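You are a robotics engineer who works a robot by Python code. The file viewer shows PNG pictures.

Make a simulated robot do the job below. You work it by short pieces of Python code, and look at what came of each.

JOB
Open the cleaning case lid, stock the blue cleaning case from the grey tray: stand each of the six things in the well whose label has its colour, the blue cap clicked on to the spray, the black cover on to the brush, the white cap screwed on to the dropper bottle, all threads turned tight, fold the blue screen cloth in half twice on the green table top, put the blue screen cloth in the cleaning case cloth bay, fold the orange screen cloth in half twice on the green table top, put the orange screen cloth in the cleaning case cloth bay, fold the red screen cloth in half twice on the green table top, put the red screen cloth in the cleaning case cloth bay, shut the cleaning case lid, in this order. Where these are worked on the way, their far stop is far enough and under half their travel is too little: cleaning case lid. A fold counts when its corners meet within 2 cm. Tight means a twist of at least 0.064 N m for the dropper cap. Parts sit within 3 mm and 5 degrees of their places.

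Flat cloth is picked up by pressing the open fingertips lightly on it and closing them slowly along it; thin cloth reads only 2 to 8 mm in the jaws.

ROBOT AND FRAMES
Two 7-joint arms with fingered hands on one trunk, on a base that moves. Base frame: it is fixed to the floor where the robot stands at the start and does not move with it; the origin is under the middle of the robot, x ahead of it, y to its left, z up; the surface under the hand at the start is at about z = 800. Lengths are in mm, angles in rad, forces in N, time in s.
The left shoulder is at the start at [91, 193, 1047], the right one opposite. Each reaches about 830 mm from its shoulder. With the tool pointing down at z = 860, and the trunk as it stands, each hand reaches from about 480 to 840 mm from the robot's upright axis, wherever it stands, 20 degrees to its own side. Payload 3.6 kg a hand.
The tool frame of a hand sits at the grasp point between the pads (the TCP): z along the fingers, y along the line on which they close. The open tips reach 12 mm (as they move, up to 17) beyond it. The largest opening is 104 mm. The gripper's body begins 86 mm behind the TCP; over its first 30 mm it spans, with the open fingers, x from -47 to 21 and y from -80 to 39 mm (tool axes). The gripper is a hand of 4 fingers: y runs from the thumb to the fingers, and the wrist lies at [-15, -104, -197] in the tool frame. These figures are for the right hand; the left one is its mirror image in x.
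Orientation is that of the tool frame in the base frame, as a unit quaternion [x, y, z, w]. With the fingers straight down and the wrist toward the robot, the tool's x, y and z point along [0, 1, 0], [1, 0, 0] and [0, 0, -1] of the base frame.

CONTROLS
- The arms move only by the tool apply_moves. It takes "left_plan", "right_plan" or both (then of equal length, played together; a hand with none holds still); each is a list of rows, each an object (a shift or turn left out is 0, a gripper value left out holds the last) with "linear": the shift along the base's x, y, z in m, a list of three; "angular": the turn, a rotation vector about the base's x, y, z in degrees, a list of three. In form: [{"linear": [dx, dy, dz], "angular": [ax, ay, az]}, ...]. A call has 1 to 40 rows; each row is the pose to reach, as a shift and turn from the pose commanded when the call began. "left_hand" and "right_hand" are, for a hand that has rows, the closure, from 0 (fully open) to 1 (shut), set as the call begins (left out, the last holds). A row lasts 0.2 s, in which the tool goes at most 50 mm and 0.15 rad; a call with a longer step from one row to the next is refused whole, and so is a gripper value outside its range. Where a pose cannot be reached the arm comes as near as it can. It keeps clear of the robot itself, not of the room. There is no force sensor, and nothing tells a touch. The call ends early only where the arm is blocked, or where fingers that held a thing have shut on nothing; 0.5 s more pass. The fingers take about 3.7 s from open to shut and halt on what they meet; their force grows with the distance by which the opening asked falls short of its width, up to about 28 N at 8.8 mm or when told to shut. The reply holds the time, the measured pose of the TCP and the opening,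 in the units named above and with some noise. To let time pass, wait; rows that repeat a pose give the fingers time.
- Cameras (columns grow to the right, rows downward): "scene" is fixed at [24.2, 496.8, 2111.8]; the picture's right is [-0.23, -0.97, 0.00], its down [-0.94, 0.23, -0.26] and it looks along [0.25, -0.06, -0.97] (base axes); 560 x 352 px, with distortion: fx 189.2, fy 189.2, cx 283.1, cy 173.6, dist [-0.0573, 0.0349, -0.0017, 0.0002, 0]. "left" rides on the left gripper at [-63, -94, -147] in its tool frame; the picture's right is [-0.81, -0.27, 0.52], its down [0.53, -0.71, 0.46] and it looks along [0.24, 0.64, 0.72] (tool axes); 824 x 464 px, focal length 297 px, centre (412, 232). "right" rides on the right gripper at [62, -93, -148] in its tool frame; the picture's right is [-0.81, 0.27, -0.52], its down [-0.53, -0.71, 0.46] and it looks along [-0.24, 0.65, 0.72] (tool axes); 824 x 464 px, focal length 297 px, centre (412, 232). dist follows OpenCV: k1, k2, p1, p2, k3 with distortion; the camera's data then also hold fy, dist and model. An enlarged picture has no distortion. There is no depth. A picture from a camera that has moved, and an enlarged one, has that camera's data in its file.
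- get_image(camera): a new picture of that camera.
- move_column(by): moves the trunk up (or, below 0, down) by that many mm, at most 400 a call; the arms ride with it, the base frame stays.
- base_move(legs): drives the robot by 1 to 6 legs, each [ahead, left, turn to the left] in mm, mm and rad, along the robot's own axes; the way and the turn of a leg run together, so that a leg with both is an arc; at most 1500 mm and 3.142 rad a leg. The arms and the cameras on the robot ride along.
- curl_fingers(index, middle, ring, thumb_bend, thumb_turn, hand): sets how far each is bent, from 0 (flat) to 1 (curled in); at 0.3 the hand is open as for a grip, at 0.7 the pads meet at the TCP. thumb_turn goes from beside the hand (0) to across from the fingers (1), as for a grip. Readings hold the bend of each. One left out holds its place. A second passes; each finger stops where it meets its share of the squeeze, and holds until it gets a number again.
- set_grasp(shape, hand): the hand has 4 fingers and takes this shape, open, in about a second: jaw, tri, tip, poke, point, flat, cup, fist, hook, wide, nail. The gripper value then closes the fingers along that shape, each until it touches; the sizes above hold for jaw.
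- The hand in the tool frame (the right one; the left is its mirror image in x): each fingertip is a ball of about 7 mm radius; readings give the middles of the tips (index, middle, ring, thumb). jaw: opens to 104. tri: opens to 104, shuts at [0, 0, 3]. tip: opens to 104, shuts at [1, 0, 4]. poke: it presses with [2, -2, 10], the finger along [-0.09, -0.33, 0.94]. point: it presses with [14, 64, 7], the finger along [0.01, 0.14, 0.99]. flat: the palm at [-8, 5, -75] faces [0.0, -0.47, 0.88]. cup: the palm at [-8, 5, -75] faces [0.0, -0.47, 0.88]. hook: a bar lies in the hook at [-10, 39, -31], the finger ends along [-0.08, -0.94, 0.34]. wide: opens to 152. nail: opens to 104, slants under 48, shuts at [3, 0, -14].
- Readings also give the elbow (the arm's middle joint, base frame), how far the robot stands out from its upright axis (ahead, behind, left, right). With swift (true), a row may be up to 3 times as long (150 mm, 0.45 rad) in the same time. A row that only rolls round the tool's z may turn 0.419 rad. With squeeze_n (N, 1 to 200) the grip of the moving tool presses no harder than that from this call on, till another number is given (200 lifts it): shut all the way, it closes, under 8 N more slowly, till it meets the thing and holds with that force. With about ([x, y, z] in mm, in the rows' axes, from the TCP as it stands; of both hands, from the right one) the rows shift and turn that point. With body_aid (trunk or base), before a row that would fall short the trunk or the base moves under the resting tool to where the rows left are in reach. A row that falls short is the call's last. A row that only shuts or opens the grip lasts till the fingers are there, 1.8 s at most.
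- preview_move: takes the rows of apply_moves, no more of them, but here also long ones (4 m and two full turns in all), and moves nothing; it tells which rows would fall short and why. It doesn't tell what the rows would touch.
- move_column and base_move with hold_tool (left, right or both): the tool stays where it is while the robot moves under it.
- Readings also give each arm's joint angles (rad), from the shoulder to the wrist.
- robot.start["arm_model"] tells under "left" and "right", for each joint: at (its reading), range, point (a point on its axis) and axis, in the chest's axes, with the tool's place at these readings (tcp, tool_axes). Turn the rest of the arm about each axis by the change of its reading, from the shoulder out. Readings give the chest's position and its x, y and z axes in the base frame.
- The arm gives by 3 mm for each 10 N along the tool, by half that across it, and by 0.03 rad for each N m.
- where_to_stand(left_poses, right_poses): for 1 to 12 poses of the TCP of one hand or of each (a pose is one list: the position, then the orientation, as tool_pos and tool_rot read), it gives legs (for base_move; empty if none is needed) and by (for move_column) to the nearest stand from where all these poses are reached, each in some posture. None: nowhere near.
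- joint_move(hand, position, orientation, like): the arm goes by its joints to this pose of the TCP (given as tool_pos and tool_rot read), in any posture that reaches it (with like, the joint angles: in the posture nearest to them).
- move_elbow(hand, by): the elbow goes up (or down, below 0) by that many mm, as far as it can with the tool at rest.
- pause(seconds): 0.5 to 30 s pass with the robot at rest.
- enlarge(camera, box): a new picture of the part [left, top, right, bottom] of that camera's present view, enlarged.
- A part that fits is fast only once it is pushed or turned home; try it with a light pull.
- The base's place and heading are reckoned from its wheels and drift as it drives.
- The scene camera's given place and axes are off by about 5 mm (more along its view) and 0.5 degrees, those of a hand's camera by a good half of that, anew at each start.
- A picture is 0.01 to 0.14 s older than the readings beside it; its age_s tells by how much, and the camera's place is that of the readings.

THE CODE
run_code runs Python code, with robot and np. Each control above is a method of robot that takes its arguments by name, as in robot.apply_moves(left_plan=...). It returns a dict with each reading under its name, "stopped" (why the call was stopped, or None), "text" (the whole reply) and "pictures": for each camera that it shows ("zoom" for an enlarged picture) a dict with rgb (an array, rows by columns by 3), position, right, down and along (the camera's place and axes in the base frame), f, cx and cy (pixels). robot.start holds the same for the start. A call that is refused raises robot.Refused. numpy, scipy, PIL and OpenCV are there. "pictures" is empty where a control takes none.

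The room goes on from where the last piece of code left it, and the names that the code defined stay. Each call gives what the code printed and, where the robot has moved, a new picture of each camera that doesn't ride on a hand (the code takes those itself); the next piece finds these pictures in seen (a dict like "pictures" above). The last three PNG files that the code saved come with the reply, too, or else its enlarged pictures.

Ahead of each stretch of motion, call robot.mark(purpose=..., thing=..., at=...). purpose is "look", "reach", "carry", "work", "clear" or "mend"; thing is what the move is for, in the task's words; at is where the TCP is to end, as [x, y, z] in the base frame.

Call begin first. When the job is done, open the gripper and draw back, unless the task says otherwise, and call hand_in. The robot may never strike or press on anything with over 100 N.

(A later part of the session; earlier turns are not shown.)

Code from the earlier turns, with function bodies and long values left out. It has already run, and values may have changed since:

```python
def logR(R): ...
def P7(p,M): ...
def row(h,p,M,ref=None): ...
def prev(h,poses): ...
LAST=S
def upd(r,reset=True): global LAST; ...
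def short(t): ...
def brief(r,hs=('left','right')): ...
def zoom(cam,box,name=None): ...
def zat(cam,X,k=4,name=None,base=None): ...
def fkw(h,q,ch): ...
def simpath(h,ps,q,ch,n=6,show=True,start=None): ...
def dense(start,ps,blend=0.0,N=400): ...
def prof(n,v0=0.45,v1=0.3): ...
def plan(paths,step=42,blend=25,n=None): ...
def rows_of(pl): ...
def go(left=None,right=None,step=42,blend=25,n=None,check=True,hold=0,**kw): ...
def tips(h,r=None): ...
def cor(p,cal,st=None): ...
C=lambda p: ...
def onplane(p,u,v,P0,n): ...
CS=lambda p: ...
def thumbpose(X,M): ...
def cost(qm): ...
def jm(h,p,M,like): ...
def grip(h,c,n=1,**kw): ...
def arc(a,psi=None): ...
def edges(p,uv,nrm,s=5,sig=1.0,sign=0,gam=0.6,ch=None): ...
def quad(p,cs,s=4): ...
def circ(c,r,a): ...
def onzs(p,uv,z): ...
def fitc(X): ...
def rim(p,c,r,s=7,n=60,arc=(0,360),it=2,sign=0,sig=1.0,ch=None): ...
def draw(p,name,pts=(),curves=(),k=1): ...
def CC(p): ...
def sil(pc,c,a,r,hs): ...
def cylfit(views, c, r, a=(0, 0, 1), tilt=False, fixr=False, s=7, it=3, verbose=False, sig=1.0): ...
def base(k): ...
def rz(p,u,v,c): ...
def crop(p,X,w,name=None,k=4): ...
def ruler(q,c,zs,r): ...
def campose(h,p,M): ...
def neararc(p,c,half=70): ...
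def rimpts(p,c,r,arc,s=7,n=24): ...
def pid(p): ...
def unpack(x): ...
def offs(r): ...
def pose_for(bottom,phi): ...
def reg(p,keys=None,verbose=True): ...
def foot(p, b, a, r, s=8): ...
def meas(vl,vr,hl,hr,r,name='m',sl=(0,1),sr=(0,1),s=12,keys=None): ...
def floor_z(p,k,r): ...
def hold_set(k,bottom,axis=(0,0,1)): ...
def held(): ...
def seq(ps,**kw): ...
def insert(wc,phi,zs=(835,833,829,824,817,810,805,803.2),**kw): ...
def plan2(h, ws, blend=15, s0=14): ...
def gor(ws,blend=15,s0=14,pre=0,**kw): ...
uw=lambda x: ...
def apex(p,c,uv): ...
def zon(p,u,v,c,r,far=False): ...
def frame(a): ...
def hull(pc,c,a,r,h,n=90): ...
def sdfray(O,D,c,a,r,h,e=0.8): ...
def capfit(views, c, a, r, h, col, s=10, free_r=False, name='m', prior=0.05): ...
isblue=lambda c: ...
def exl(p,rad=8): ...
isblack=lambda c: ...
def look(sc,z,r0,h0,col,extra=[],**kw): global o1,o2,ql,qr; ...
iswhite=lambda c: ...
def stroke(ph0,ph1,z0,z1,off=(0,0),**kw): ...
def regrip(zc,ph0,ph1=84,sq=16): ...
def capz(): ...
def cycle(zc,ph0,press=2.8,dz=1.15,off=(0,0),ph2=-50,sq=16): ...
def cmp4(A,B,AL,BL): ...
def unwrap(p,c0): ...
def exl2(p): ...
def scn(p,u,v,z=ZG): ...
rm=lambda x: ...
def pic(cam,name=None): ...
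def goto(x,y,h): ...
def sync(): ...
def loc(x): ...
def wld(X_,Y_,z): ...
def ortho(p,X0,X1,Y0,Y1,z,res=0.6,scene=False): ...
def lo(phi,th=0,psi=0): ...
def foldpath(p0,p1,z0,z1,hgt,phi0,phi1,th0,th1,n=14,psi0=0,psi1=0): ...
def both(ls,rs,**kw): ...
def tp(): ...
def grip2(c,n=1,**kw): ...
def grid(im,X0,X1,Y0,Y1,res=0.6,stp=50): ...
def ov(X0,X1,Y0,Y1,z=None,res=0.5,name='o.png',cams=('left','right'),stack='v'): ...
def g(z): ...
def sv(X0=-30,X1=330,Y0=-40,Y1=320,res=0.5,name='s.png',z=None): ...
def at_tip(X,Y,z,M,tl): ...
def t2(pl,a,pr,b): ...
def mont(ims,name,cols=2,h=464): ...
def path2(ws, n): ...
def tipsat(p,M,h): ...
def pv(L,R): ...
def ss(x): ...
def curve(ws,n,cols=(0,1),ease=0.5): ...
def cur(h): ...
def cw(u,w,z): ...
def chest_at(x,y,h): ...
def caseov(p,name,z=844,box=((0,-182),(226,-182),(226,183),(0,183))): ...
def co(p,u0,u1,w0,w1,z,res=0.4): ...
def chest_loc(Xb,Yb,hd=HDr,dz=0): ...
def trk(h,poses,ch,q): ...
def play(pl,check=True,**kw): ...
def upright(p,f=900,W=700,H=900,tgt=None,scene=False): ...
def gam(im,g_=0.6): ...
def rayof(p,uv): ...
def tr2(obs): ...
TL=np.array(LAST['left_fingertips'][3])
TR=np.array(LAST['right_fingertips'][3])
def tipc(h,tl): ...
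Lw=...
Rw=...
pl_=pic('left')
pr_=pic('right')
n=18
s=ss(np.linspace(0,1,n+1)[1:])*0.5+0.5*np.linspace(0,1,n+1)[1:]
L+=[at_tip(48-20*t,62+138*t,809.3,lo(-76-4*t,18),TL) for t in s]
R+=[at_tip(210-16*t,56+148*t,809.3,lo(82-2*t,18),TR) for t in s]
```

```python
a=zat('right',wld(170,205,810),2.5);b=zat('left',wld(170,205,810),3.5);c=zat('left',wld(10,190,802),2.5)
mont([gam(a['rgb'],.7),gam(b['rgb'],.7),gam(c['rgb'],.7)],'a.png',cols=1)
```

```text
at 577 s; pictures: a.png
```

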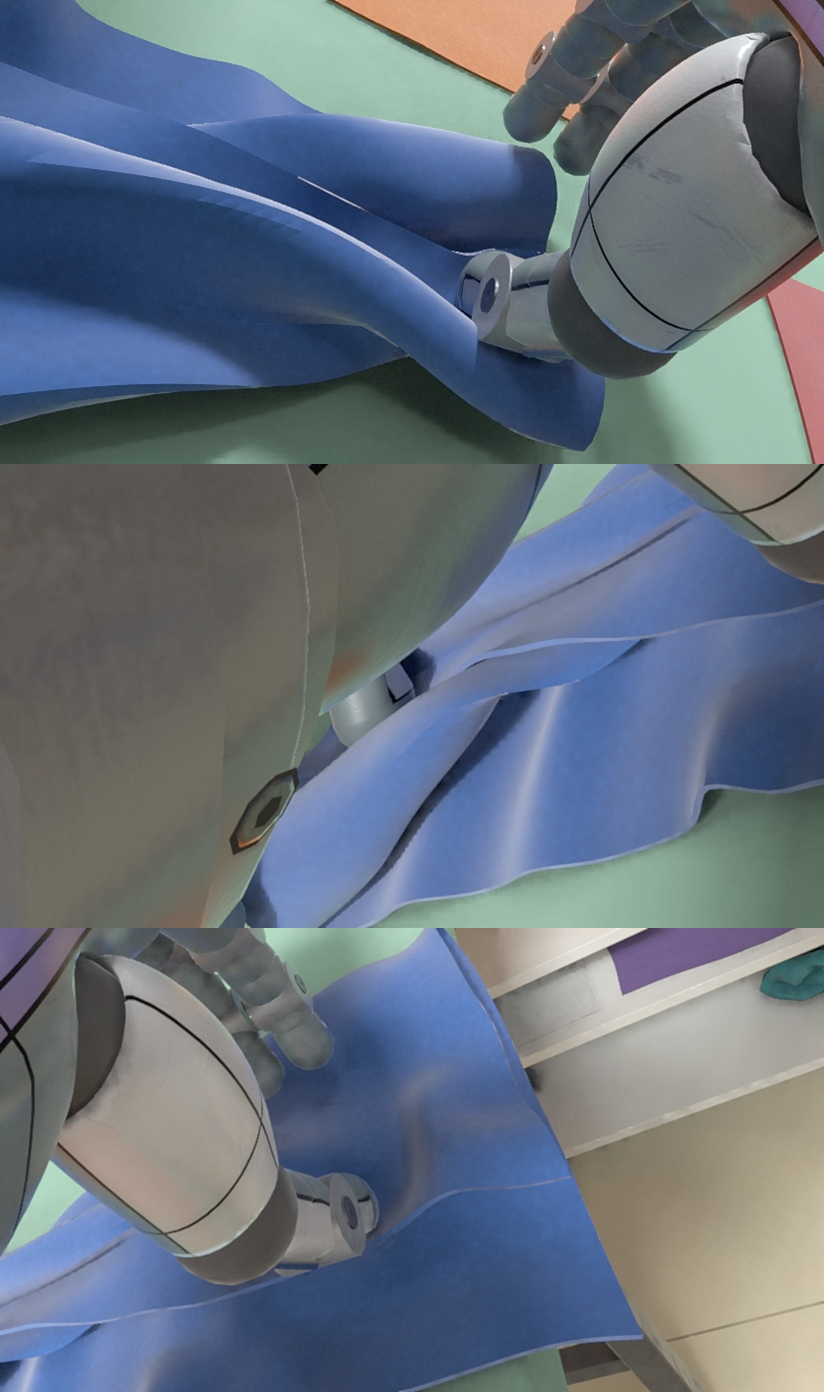

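```python
robot.mark(purpose='mend',thing='blue screen cloth',at=wld(205,65,820).tolist())
n=18
s=ss(np.linspace(0,1,n+1)[1:])*0.5+0.5*np.linspace(0,1,n+1)[1:]
L=[at_tip(28+6*t,200-140*t,809.3,lo(-80+2*t,18),TL) for t in s];R=[at_tip(194+10*t,204-158*t,809.3-0.3*t,lo(80+2*t,18),TR) for t in s]
r=both(L,R);tp()
P=ov(-60,260,0,290,z=802,res=0.45,name='o.png',stack='h')
pl_=pic('left');pr_=pic('right')
mont([gam(pl_['rgb'],.7),gam(pr_['rgb'],.7)],'a.png',cols=1)
```

```text
left at [360.1 391.9 821.1] err [-0.55  0.2   0.77] ang [0.16 0.27 0.06] open 30.9 t 580.9
right at [358.8 560.4 820.7] err [-0.11 -1.05  1.39] ang [-0.14  0.2  -0.18] open 31.7 t 580.9
left [[37.6, 16.6, 823.9], [54.9, 20.1, 824.4], [34.8, 61.6, 810.3]]
right [[202.9, 91.0, 824.7], [219.3, 87.7, 823.8], [202.0, 44.4, 810.1]]
at 581 s; pictures: scene, o.png, a.png
```

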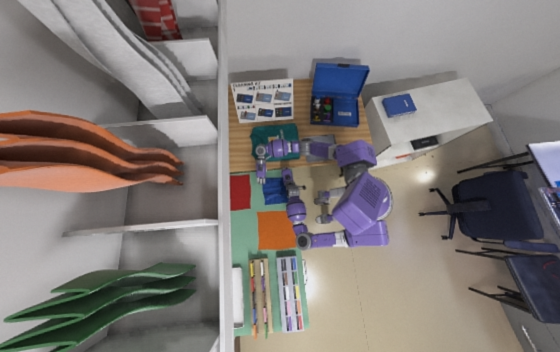

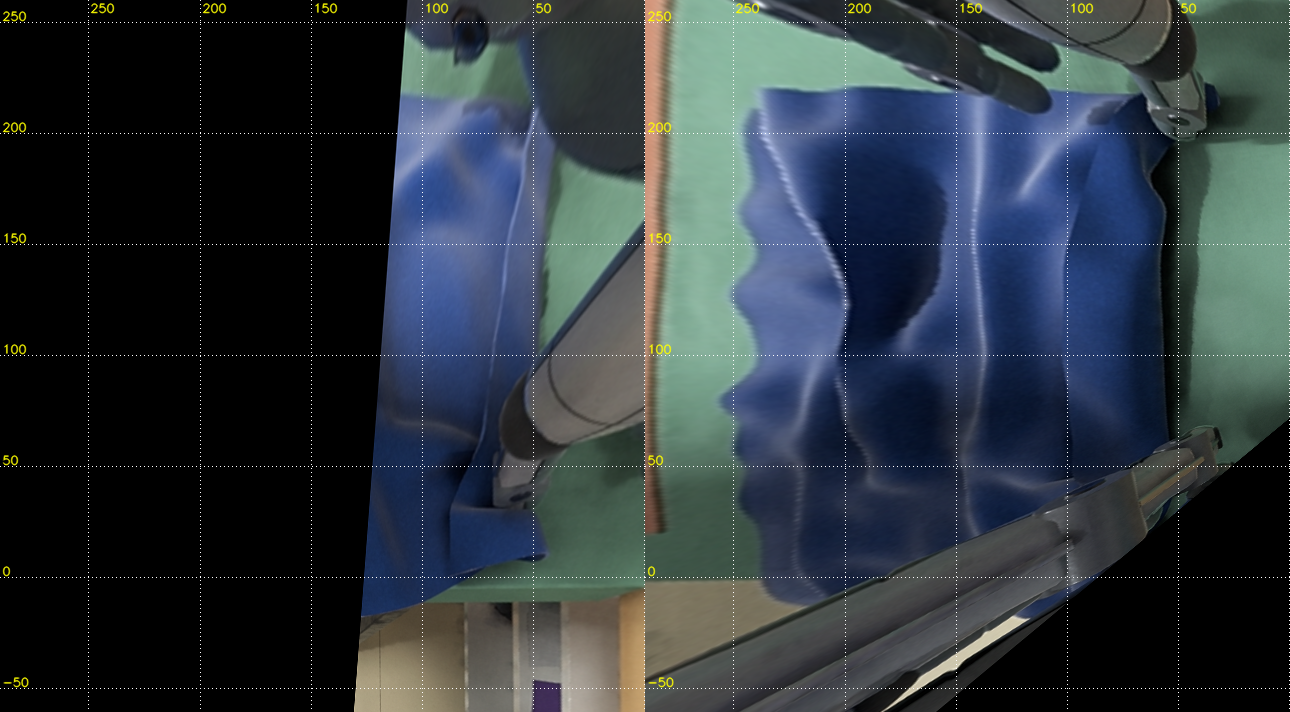

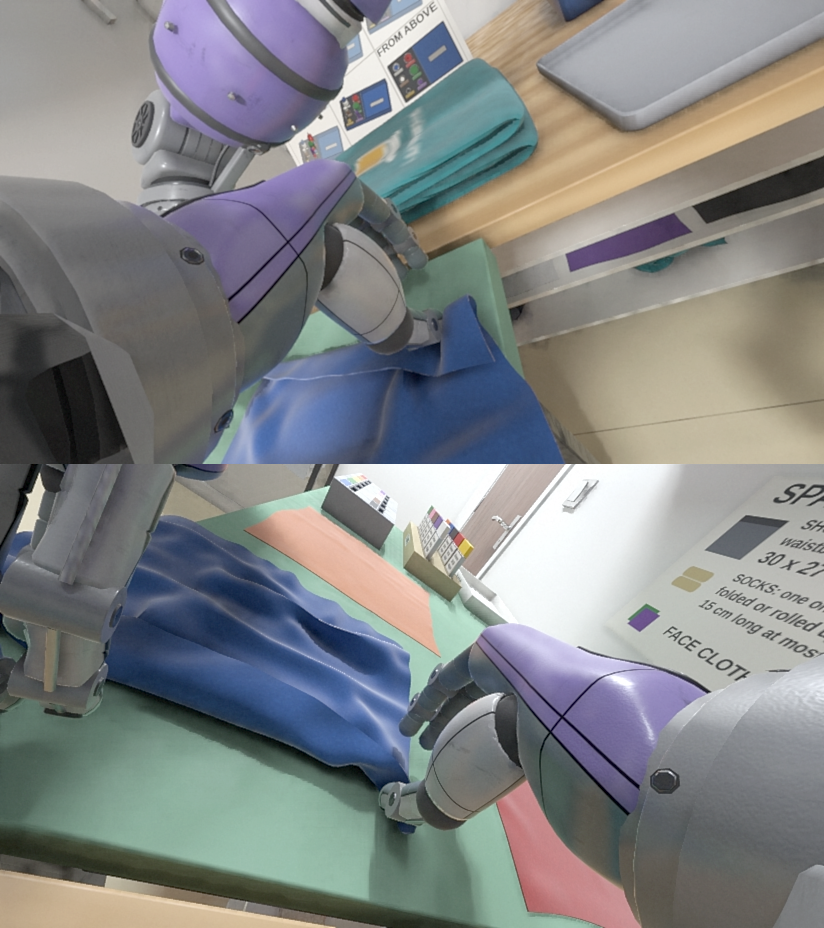

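```python
robot.mark(purpose='mend',thing='blue screen cloth',at=wld(205,60,860).tolist())
n=6
s=ss(np.linspace(0,1,n+1)[1:])*0.5+0.5*np.linspace(0,1,n+1)[1:]
L=[at_tip(34-8*t,60-42*t,809.3-0.3*t,lo(-78,18),TL) for t in s];R=[at_tip(204+4*t,46-36*t,809-0.3*t,lo(82,18),TR) for t in s]
n=7
Lw=curve([[26,18,809,-78,18],[25,17,826,-78,18],[20,55,862,-82,10],[14,110,866,-86,3]],n,cols=(0,1,2))
Rw=curve([[208,10,808.7,82,18],[208,10,826,82,18],[206,40,862,85,10],[204,75,866,88,3]],n,cols=(0,1,2))
L+=[at_tip(*w[:3],lo(w[3],w[4]),TL) for w in Lw];R+=[at_tip(*w[:3],lo(w[3],w[4]),TR) for w in Rw]
r=both(L,R);tp()
P=ov(-60,260,-30,270,z=801,res=0.45,name='o.png',stack='h')
sv(-60,300,-40,320,res=0.5,name='s.png')
```

```text
left at [310.2 376.8 871.5] err [-0.07  0.24  0.45] ang [-0.12 -0.16 -0.03] open 30.4 t 584.5
right at [328.5 563.5 870.6] err [ 0.63 -0.68  0.17] ang [-0.15 -0.22 -0.12] open 31.2 t 584.5
left [[11.7, 64.0, 868.7], [29.3, 64.9, 869.0], [15.6, 110.3, 867.3]]
right [[198.7, 121.2, 868.3], [215.4, 119.5, 867.7], [202.5, 73.3, 866.1]]
at 585 s; pictures: scene, o.png, s.png
```

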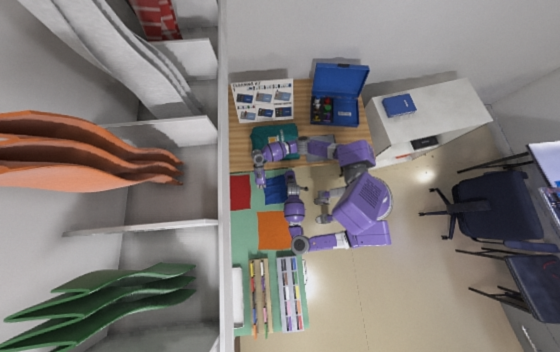

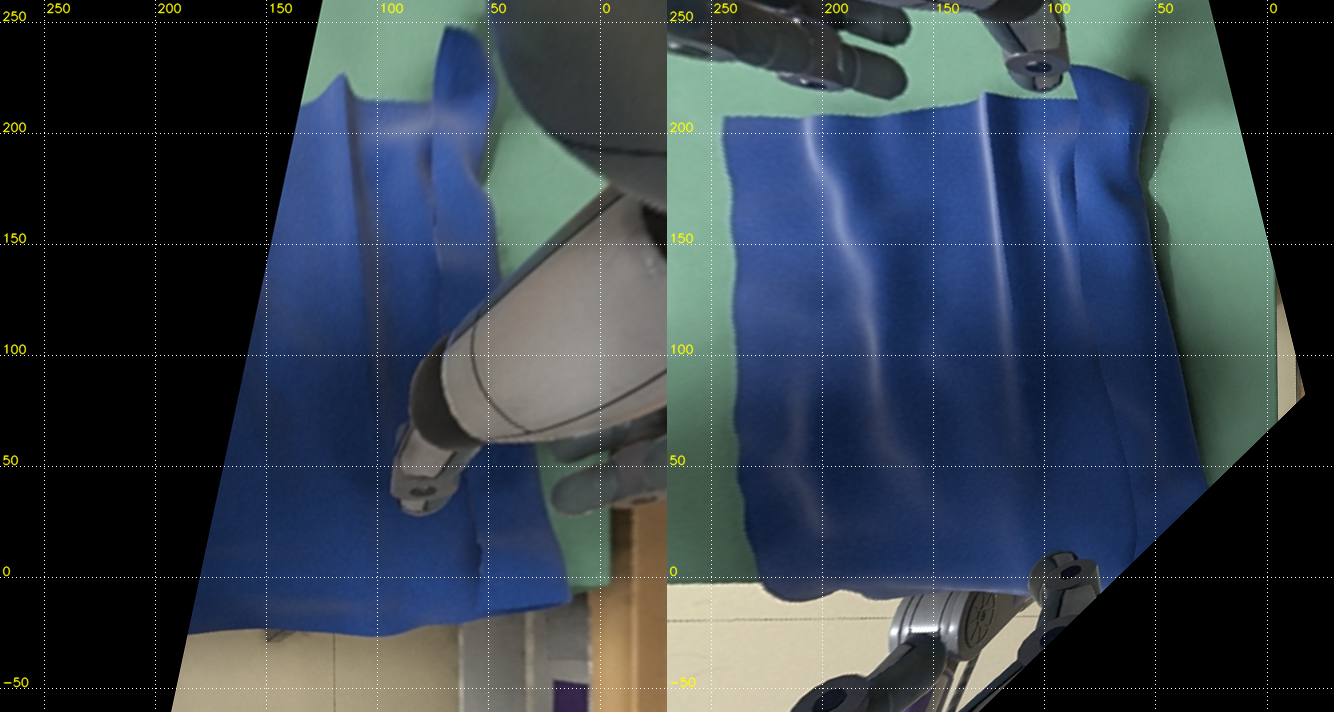

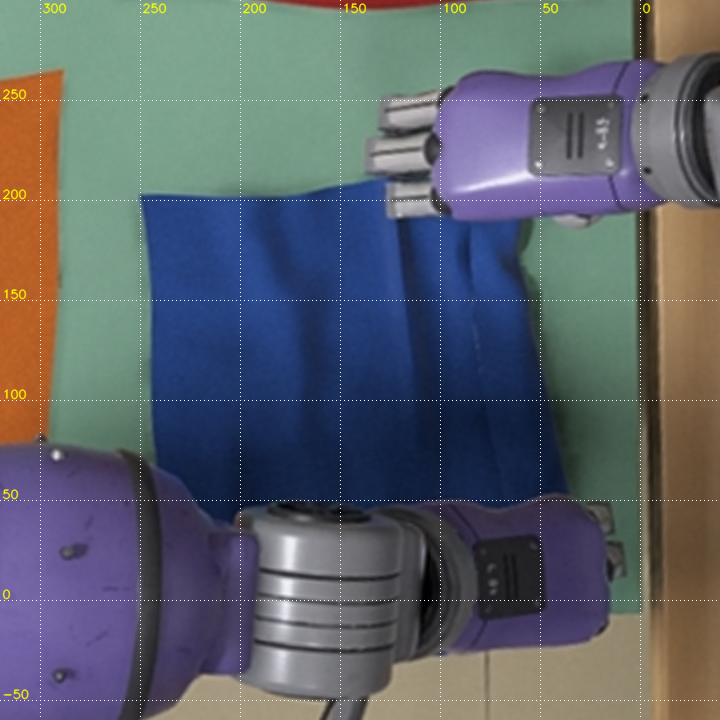

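```python
robot.mark(purpose='reach',thing='blue screen cloth',at=wld(191,122,810).tolist())
ML=lo(-86,1.1);MR=lo(91,0.7)
L=[(wld(11,95,855),ML),(wld(10,102,832),ML),(wld(10,104,817),ML),(wld(10,104,810.2),ML)]
R=[(wld(198,108,855),MR),(wld(193,119,832),MR),(wld(191,122,817),MR),(wld(191,122,810.2),MR)]
r=both(L,R);tp()
r=grip2(1.0,2,squeeze_n=13)
robot.mark(purpose='work',thing='blue screen cloth',at=wld(193,150,900).tolist())
L=[(wld(10,104,818),ML),(wld(10,106,836),ML),(wld(10,112,865),ML)]
R=[(wld(191,122,818),MR),(wld(191.5,123,836),MR),(wld(192,126,865),MR)]
r=both(L,R)
pl_=pic('left');pr_=pic('right')
mont([gam(pl_['rgb'],.7),gam(pr_['rgb'],.7)],'a.png',cols=1)
```

```text
left at [292.2 373.5 813. ] err [0.36 0.35 2.8 ] ang [0.29 0.03 0.06] open 31.2 t 585.8
right at [302.4 553.9 812.7] err [ 0.02 -0.83  2.5 ] ang [-0.04  0.12 -0.11] open 31.5 t 585.8
left [[5.7, 81.3, 809.4], [23.3, 82.3, 809.8], [9.5, 127.7, 809.7]]
right [[183.9, 145.1, 809.6], [200.6, 144.3, 809.0], [190.3, 97.4, 809.1]]
left open 0.0 err [-0.04 -0.15  1.  ] [[-9.0, -3.7, 1.4], [10.2, -3.4, 1.4], [27.6, 0.7, 1.0], [0.2, -9.4, 1.0]]
right open 1.3 err [ 0.22 -1.03  1.5 ] [[2.5, 0.1, 3.5], [-10.0, 0.7, 1.7], [-28.6, -0.7, -0.3], [-0.9, -12.9, 2.4]]
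t 588.4 None
left at [284.  374.3 864.8] err [ 0.06 -0.1  -0.2 ] ang [ 0.12 -0.12  0.06] open 0.0 t 589.6
right at [298.8 555.8 865.3] err [ 0.21 -0.55  0.3 ] ang [-0.04  0.12 -0.11] open 1.8 t 589.6
at 590 s; pictures: scene, a.png
```

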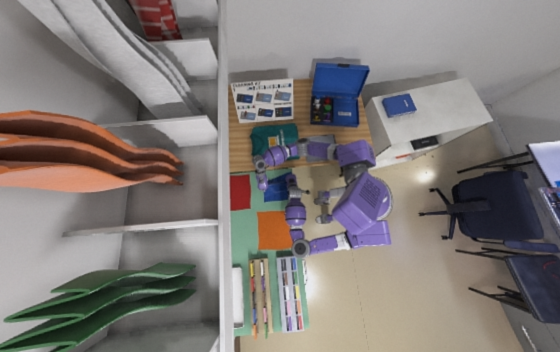

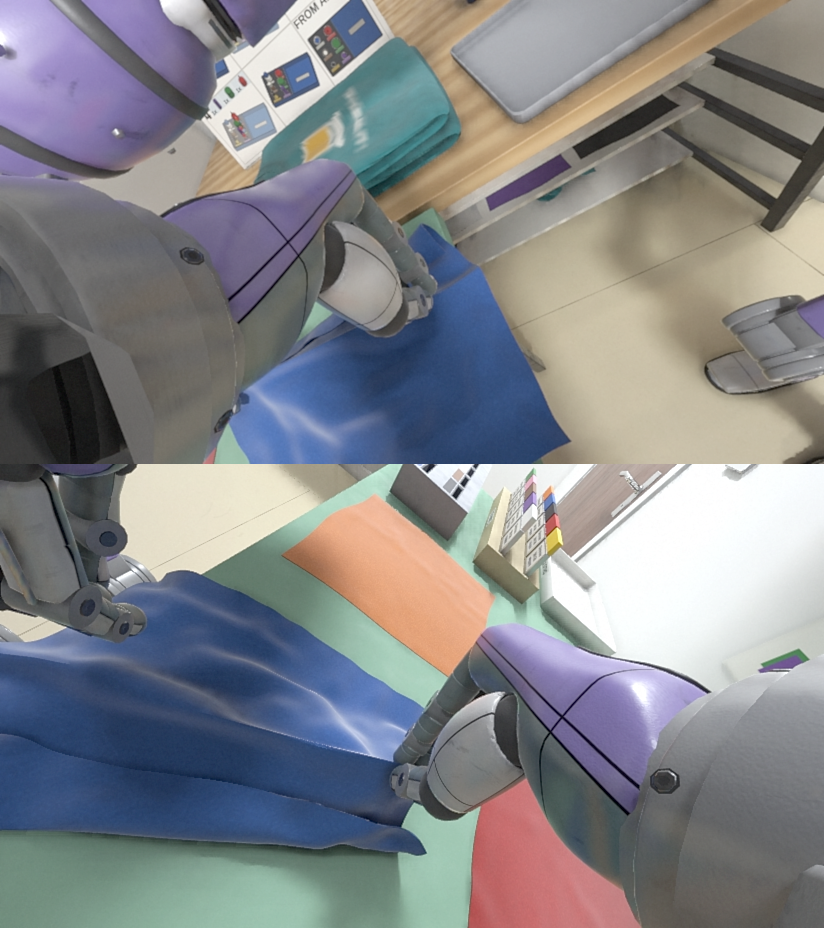

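```python
robot.mark(purpose='mend',thing='blue screen cloth',at=wld(22,110,835).tolist())
n=7
s=ss(np.linspace(0,1,n+1)[1:])*0.5+0.5*np.linspace(0,1,n+1)[1:]
L=[(wld(10+12*t,112-2*t,865-25*t),ML) for t in s];R=[(wld(192+28*t,126+2*t,865-25*t**2),MR) for t in s]
r=both(L,R,left_hand=0.68);tp()
P=ov(-60,260,-30,270,z=801,res=0.45,name='o.png',stack='h')
pl_=pic('left');pr_=pic('right')
mont([gam(pl_['rgb'],.7),gam(pr_['rgb'],.7)],'a.png',cols=1)
```

```text
left at [287.8 386.4 840.2] err [0.   0.46 0.2 ] ang [ 0.21 -0.04 -0.1 ] open 30.9 t 592.2
right at [301.4 583.8 840.2] err [ 0.41 -0.52  0.2 ] ang [-0.04  0.12 -0.11] open 0.8 t 592.2
left [[18.3, 86.5, 837.0], [35.8, 87.5, 836.7], [20.5, 133.2, 836.5]]
right [[217.6, 128.4, 837.4], [230.0, 128.8, 838.3], [220.8, 116.2, 838.4]]
at 592 s; pictures: scene, o.png, a.png
```

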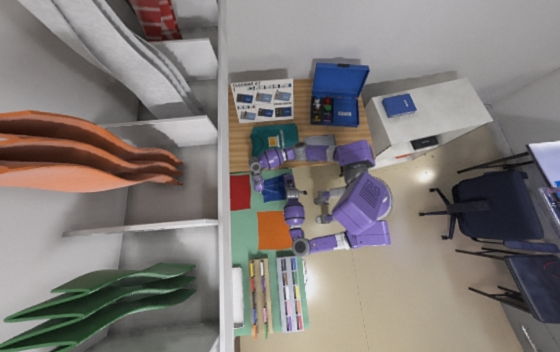

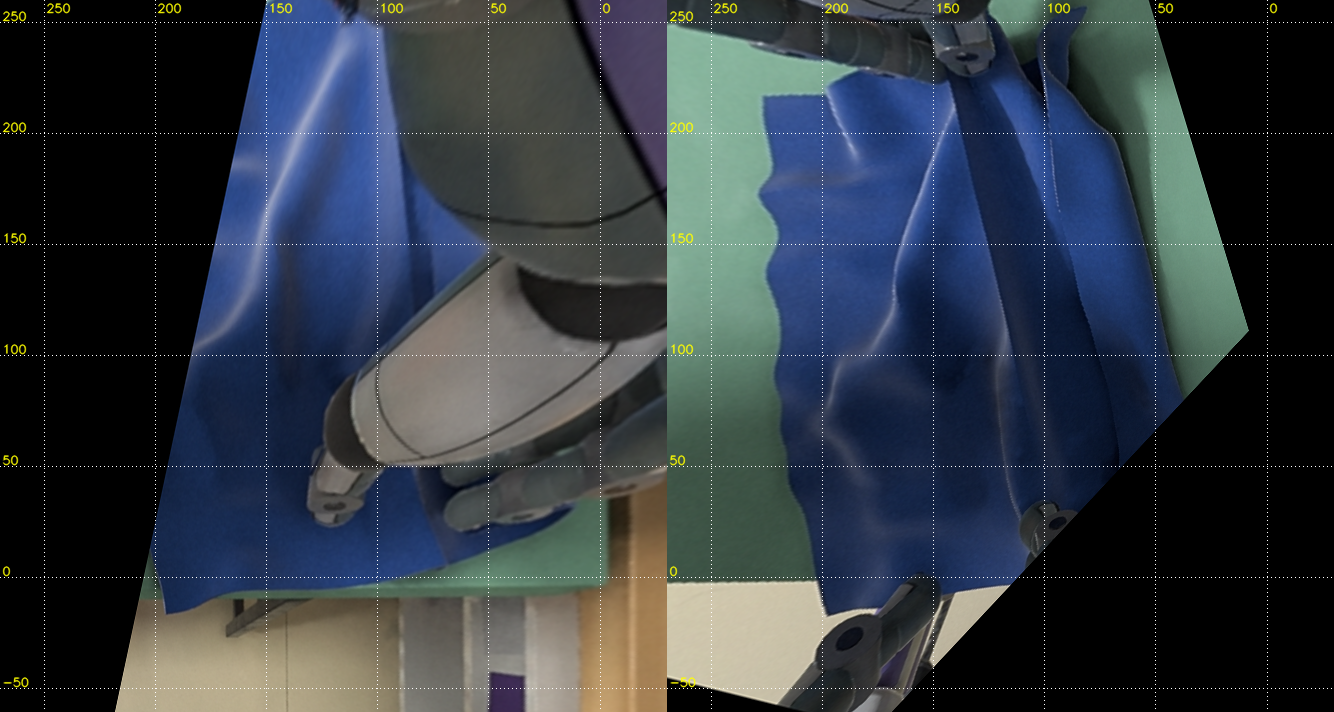

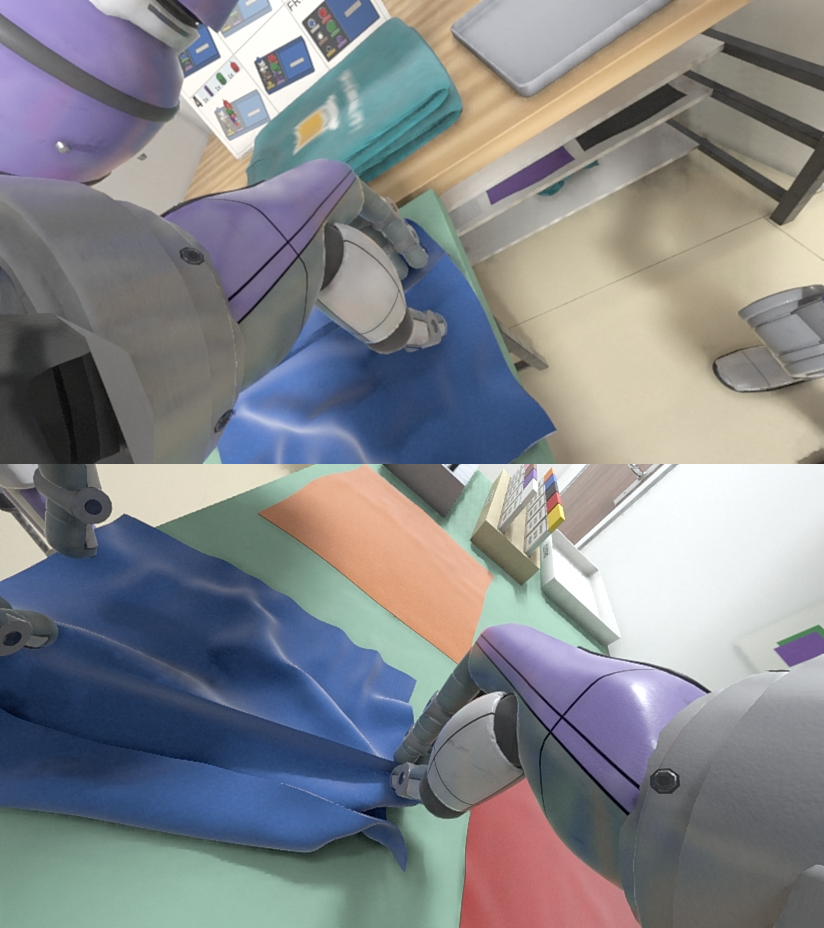

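```python
robot.mark(purpose='mend',thing='blue screen cloth',at=wld(28,76,835).tolist())
FL=(np.array(LAST['left_fingertips'][0])+np.array(LAST['left_fingertips'][1]))/2
f0=tipc('left',FL);print(f0)
Lw=curve([[*f0,-86,1.1],[28,68,828,-84,-10],[29,61,816,-82,-16]],4,cols=(0,1,2))
L=[at_tip(*w[:3],lo(w[3],w[4]),FL) for w in Lw]+[at_tip(29,61,z,lo(-82,-16),FL) for z in (811.5,809.5)]
n=8;s=ss(np.linspace(0,1,n+1)[1:])*0.5+0.5*np.linspace(0,1,n+1)[1:]
L+=[at_tip(29+8*t,61-58*t,809.5,lo(-82,-16),FL) for t in s]
Lw=curve([[37,3,809.5,-82,-16],[37,0,828,-82,-14],[35,25,842,-82,-6],[33,52,838,-82,1.1]],7,cols=(0,1,2))
L+=[at_tip(*w[:3],lo(w[3],w[4]),FL) for w in Lw]
r=play({'left':L});tp()
P=ov(-60,260,-30,270,z=801,res=0.45,name='o.png',stack='h')
pl_=pic('left');pr_=pic('right')
mont([gam(pl_['rgb'],.7),gam(pr_['rgb'],.7)],'a.png',cols=1)
```

```text
[ 26.62  86.9  836.65]
left at [323.3 384.7 841.9] err [-0.09 -0.44  0.55] ang [0.09 0.05 0.35] open 32.2 t 596.9
left [[24.0, 50.9, 838.7], [41.4, 53.2, 838.3], [22.6, 97.7, 838.3]]
right [[217.6, 128.3, 837.4], [230.0, 128.7, 838.3], [220.7, 116.0, 838.4]]
at 597 s; pictures: scene, o.png, a.png
```

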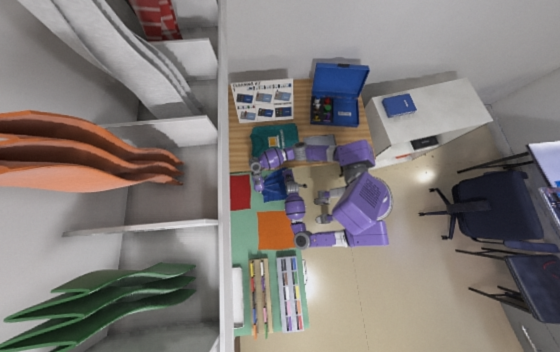

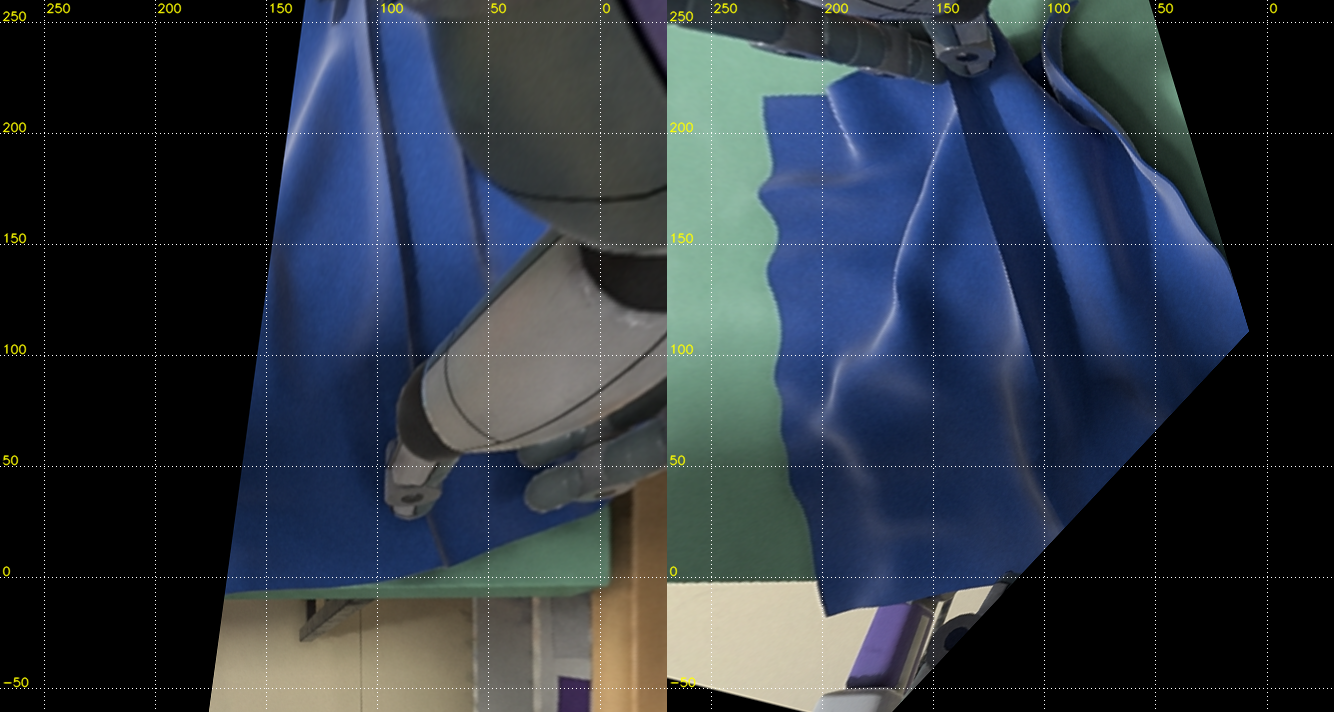

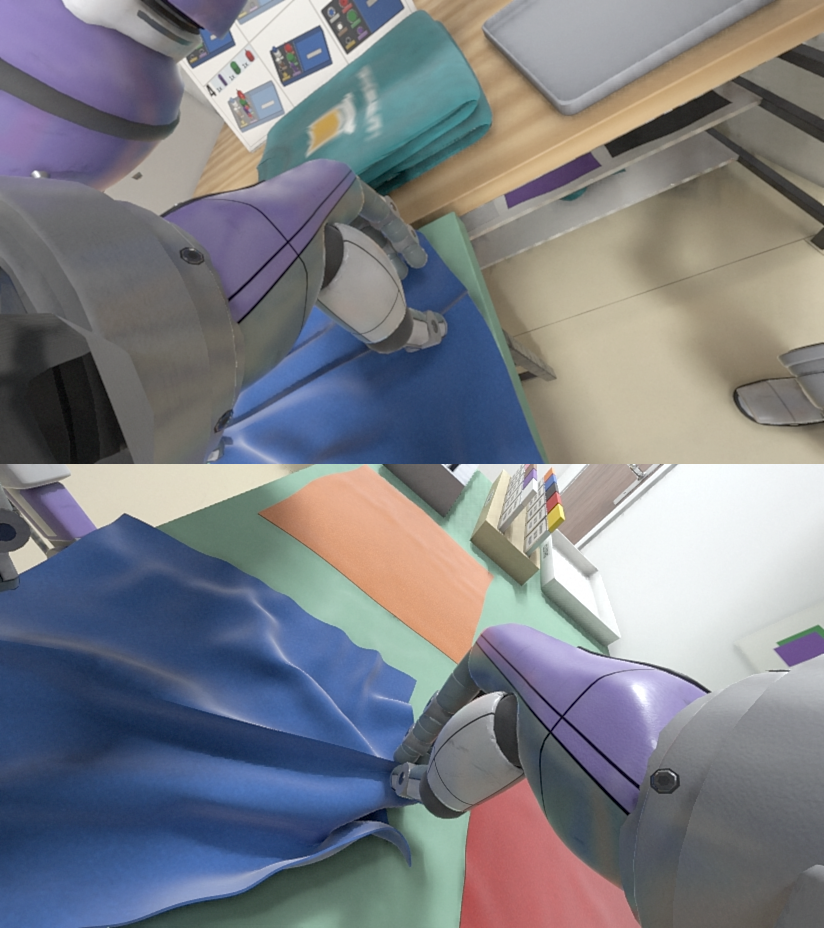

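```python
robot.mark(purpose='reach',thing='blue screen cloth',at=wld(28,74,810).tolist())
ML=lo(-78,1.0)
r=play({'left':[(wld(27,74,826),ML),(wld(28,74,815),ML),(wld(28,74,809.8),ML)]});tp()
r=grip('left',1.0,2,squeeze_n=13)
robot.mark(purpose='work',thing='blue screen cloth',at=wld(215,135,870).tolist())
L=[(wld(28,75,818),ML),(wld(28,80,836),ML),(wld(28,92,865),ML)]
R=[(wld(220,128,843),MR),(wld(220,129,852),MR),(wld(220,132,868),MR)]
r=both(L,R)
pl_=pic('left');pr_=pic('right')
mont([gam(pl_['rgb'],.7),gam(pr_['rgb'],.7)],'a.png',cols=1)
```

```text
left at [325.  386.4 813.4] err [0.71 0.17 3.6 ] ang [-0.02 -0.14  0.08] open 33.0 t 597.8
left [[27.5, 49.4, 810.3], [44.7, 52.8, 809.9], [22.9, 97.5, 809.5]]
right [[217.2, 128.7, 838.0], [229.6, 129.0, 838.9], [220.4, 116.4, 839.0]]
left open 0.8 tips [[-6.3, 0.4, 2.9], [11.2, -0.9, 3.2], [27.2, 0.0, -0.2], [-0.6, -7.9, 1.6]] pos [325.6, 386.9, 812.1] t 600.3 
left at [306.4 389.5 864.6] err [-0.11  0.45 -0.4 ] ang [-0.02 -0.14 -0.  ] open 0.0 t 601.6
right at [297.2 584.5 868.6] err [ 0.16 -0.44  0.6 ] ang [-0.04  0.12 -0.11] open 0.8 t 601.6
at 602 s; pictures: scene, a.png
```

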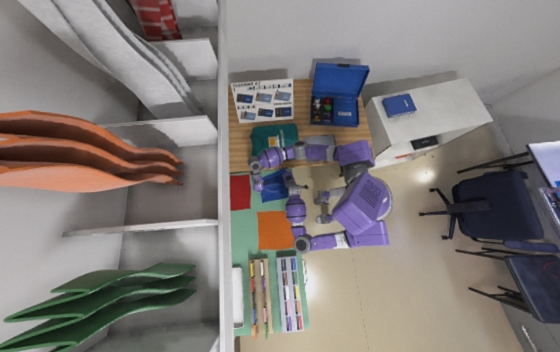

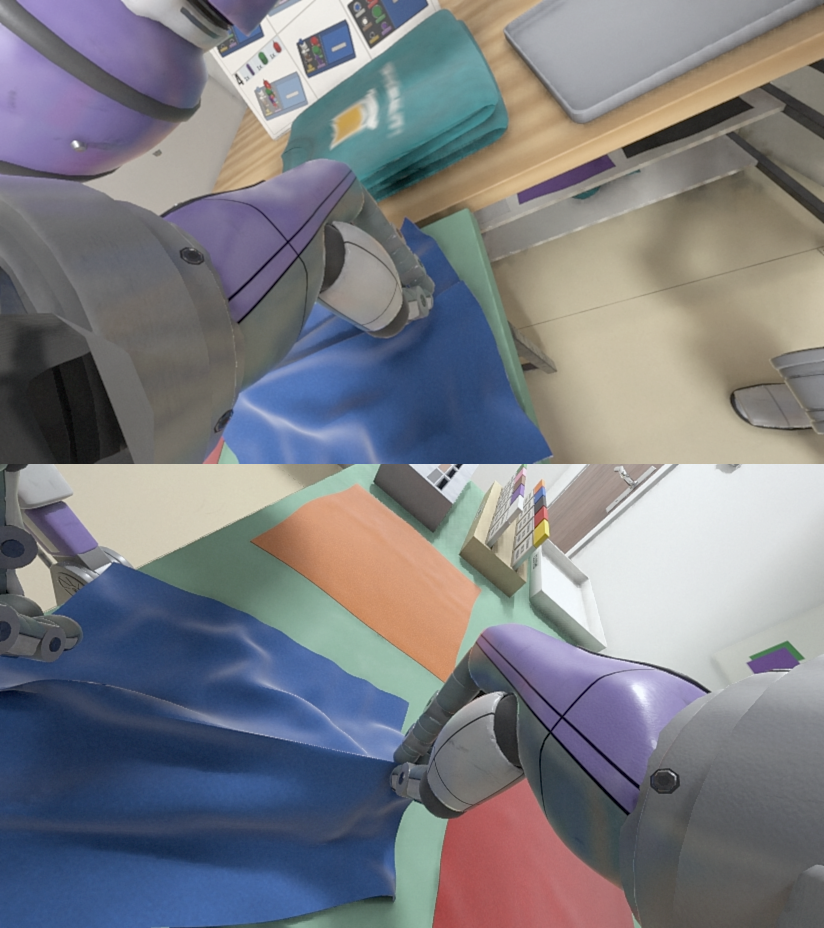

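```python
P=ov(-60,260,-60,270,z=801,res=0.45,name='o.png',stack='h')
a=zat('left',wld(25,75,803),3.5);b=zoom('right',[0,110,260,256])
mont([gam(a['rgb'],.7),gam(b['rgb'],.7)],'a.png',cols=1)
print(r['text'])
```

```text
time_s: 601.6
left_tool_pos: [306.4, 389.5, 864.6]
left_tool_rot: [0.688, 0.725, 0.007, 0.007]
left_opening: 0.0
left_shape: jaw
left_bend: [0.71, 0.73, 0.72, 0.68, 1.0]
left_fingertips: [[-3.1, 1.0, 3.4], [10.9, -2.3, 2.6], [27.2, 0.0, -0.2], [1.2, -6.7, 0.7]]
left_joint angles: [1.557, 0.206, -1.501, 1.784, 0.963, -0.984, 0.248]
left_elbow: [-91.0, 417.0, 1054.0]
right_tool_pos: [297.2, 584.5, 868.6]
right_tool_rot: [-0.655, 0.755, 0.005, -0.005]
right_opening: 0.8
right_shape: jaw
right_bend: [0.71, 0.72, 0.72, 0.65, 1.0]
right_fingertips: [[1.9, 0.9, 2.8], [-10.5, 1.1, 1.9], [-28.6, -0.7, -0.3], [-1.1, -11.4, 1.6]]
right_joint angles: [1.415, 0.428, -0.724, 1.054, 1.445, -1.506, -1.251]
right_elbow: [428.0, 297.0, 1044.0]
left joints allow a turn about the tool's z of: [1.571, -1.396]
right joints allow a turn about the tool's z of: [1.571, -0.524]
trunk travel left (down, up): [-425.0, 111.0]
robot x, y, heading: [75.5, 36.6, 1.393]
stands out: [640.0, 260.0, 280.0, 380.0]
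chest position: [80.8, 84.4, 1201.8]
chest axes: [[0.1581, 0.8847, -0.4385], [-0.9844, 0.1759, 0.0], [0.0771, 0.4317, 0.8987]]
at 602 s; pictures: o.png, a.png
```

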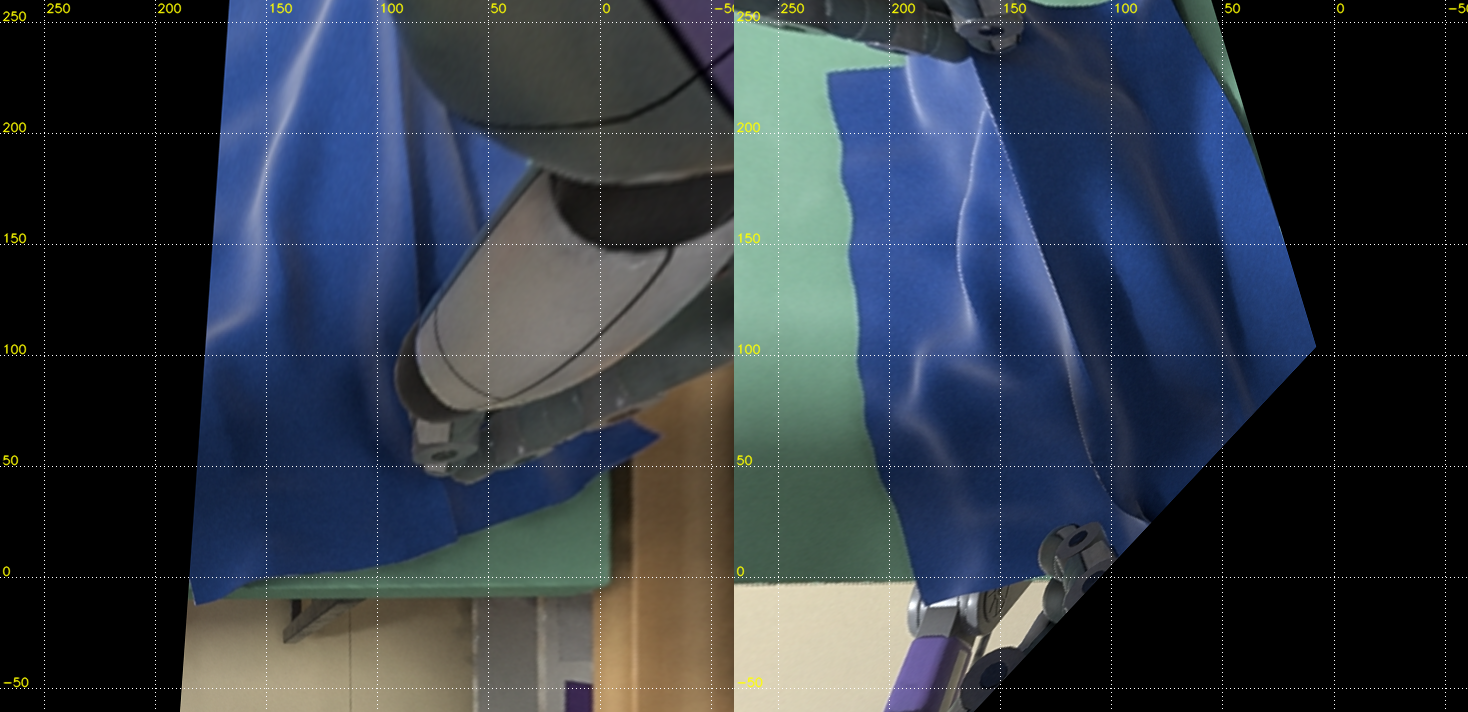

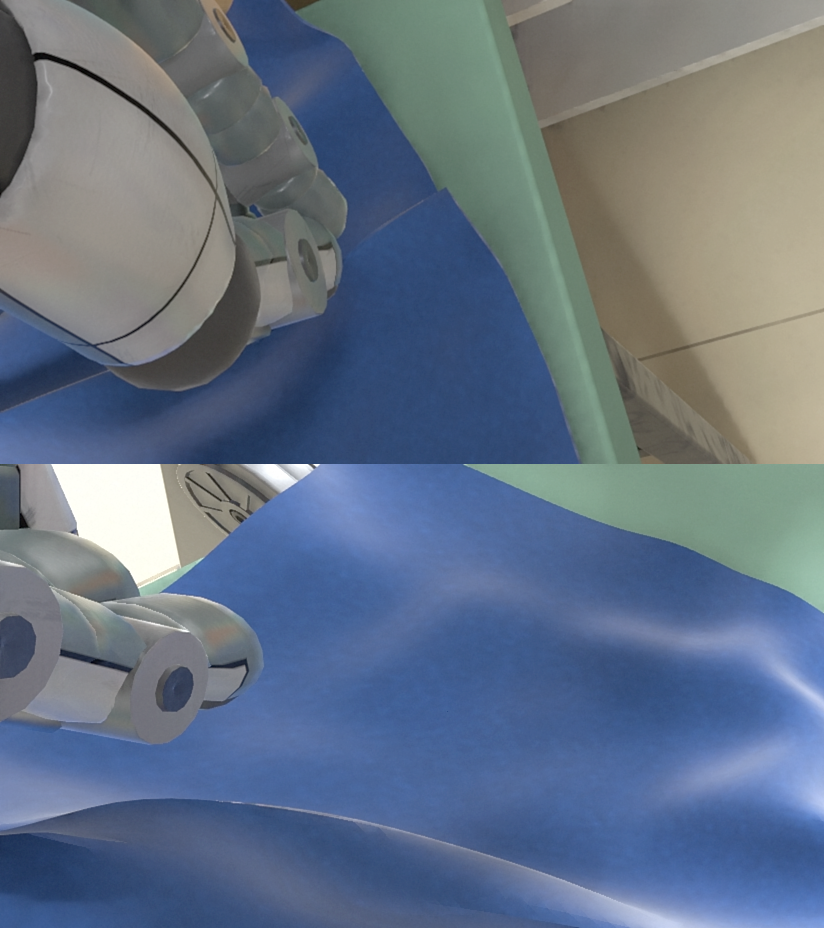

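```python
robot.mark(purpose='mend',thing='blue screen cloth',at=wld(38,80,810).tolist())
n=9
s=np.linspace(0,1,n+1)[1:]
ML=lo(-72,0.8)
L=[(wld(28+10*ss(t*1.4),92-12*ss(t*1.4),865-37*ss(t)),lo(-78+6*t,0.8)) for t in s]
R=[(wld(220,132,868-20*ss(t)),MR) for t in s]
r=both(L,R,left_hand=0.58);tp()
r=play({'left':[(wld(38,80,816),ML),(wld(38,80,809.8),ML)]});tp()
a=zat('left',wld(35,78,806),4)
r=grip('left',1.0,2,squeeze_n=13);tp()
b=zat('left',wld(35,78,806),4);c=zoom('right',[0,110,260,256])
mont([gam(a['rgb'],.7),gam(b['rgb'],.7),gam(c['rgb'],.7)],'a.png',cols=1)
```

```text
left at [320.  397.4 828. ] err [0.07 0.35 0.  ] ang [-0.13 -0.1  -0.24] open 42.9 t 603.7
right at [297.6 584.4 848.4] err [ 0.56 -0.54  0.4 ] ang [-0.04  0.12 -0.11] open 0.8 t 603.7
left [[41.2, 50.7, 824.3], [58.0, 55.7, 823.8], [29.9, 109.1, 823.5]]
right [[217.6, 132.3, 845.6], [230.0, 132.7, 846.5], [220.8, 120.0, 846.6]]
left at [320.3 397.9 812.6] err [0.37 0.85 2.8 ] ang [-0.13 -0.1  -0.24] open 43.4 t 604.6
left [[41.8, 50.5, 808.9], [58.5, 55.4, 808.4], [30.4, 108.9, 808.1]]
right [[217.4, 132.5, 845.9], [229.8, 132.9, 846.8], [220.6, 120.3, 846.9]]
left open 5.7 tips [[-4.7, 5.6, 1.9], [10.5, 0.2, 2.7], [27.1, 1.2, 0.0], [-0.9, -10.8, 0.8]] pos [320.7, 398.3, 811.8] t 607.4 
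left [[36.6, 72.6, 810.0], [49.4, 82.4, 809.1], [35.2, 89.4, 810.8]]
right [[217.4, 132.6, 845.3], [229.8, 133.0, 846.2], [220.6, 120.4, 846.3]]
at 608 s; pictures: scene, a.png
```

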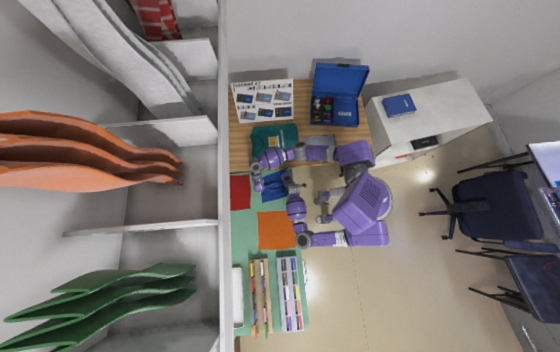

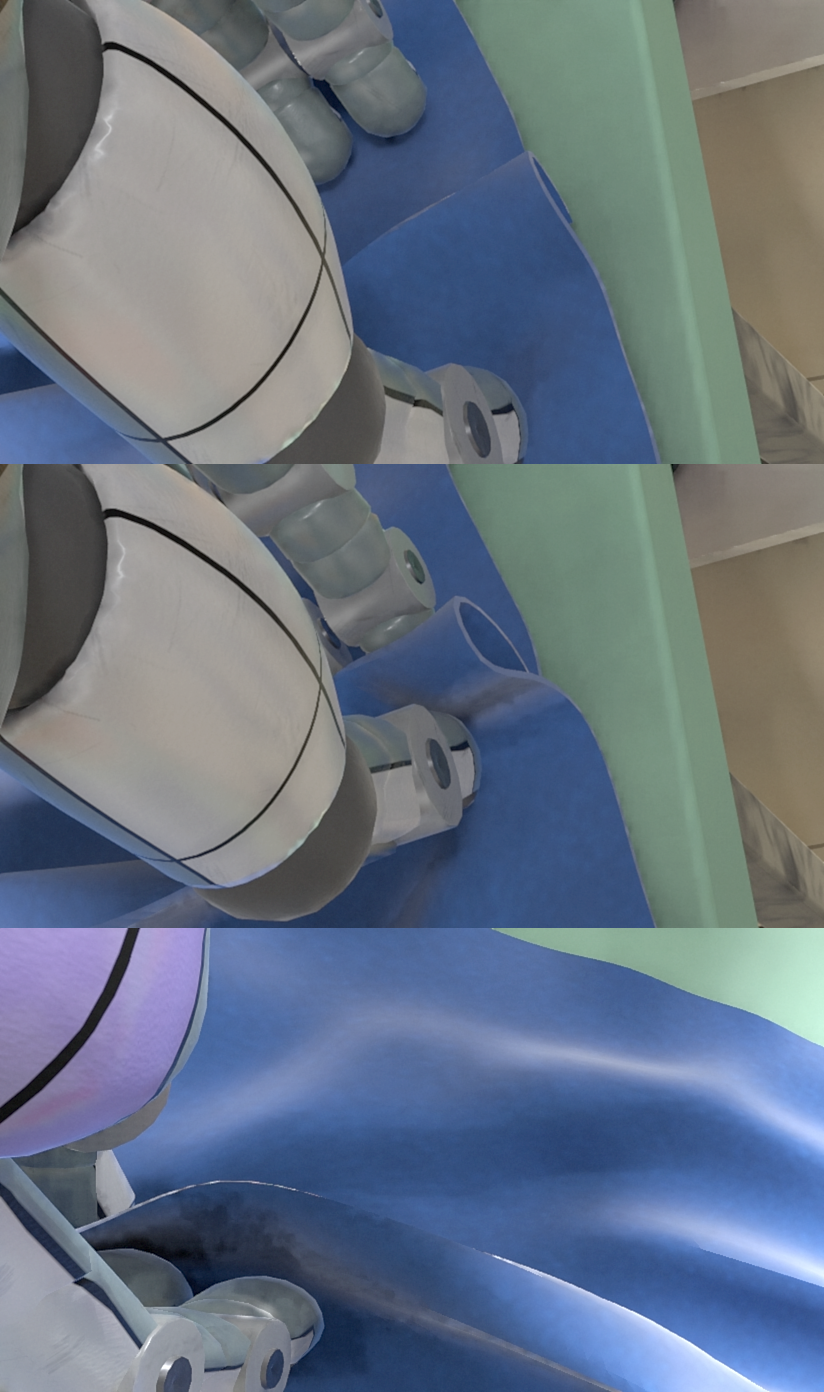

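```python
robot.mark(purpose='work',thing='blue screen cloth',at=wld(202,75,945).tolist())
n=10
Lw=curve([[38,80,809.8,-72,0.8],[36,80,835,-74,1],[20,78,900,-82,3],[0,75,945,-88,6]],n,cols=(0,1,2))
Rw=curve([[220,132,848,91,0.7],[220,128,856,92,0.5],[214,104,902,92,-2],[202,75,945,90,-5]],n,cols=(0,1,2))
# keep the pair's distance growing evenly
L=[];R=[]
for i,(a,b) in enumerate(zip(Lw,Rw)):
    print(np.linalg.norm(a[:3]-b[:3]).round(1),end=' ')
    L.append((wld(*a[:3]),lo(a[3],a[4])));R.append((wld(*b[:3]),lo(b[3],b[4])))
r=both(L,R)
pl_=pic('left');pr_=pic('right')
mont([gam(pl_['rgb'],.7),gam(pr_['rgb'],.7)],'a.png',cols=1)
```

```text
192.2 191.3 190.4 190.3 191.1 192.7 194.6 197.2 199.8 202.0 left at [319.3 359.6 945.1] err [0.38 0.87 0.1 ] ang [ 0.12 -0.1   0.03] open 0.3 t 610.5
right at [350.3 557.4 945.2] err [-0.22 -0.85  0.2 ] ang [-0.17  0.05  0.06] open 0.8 t 610.5
at 611 s; pictures: scene, a.png
```

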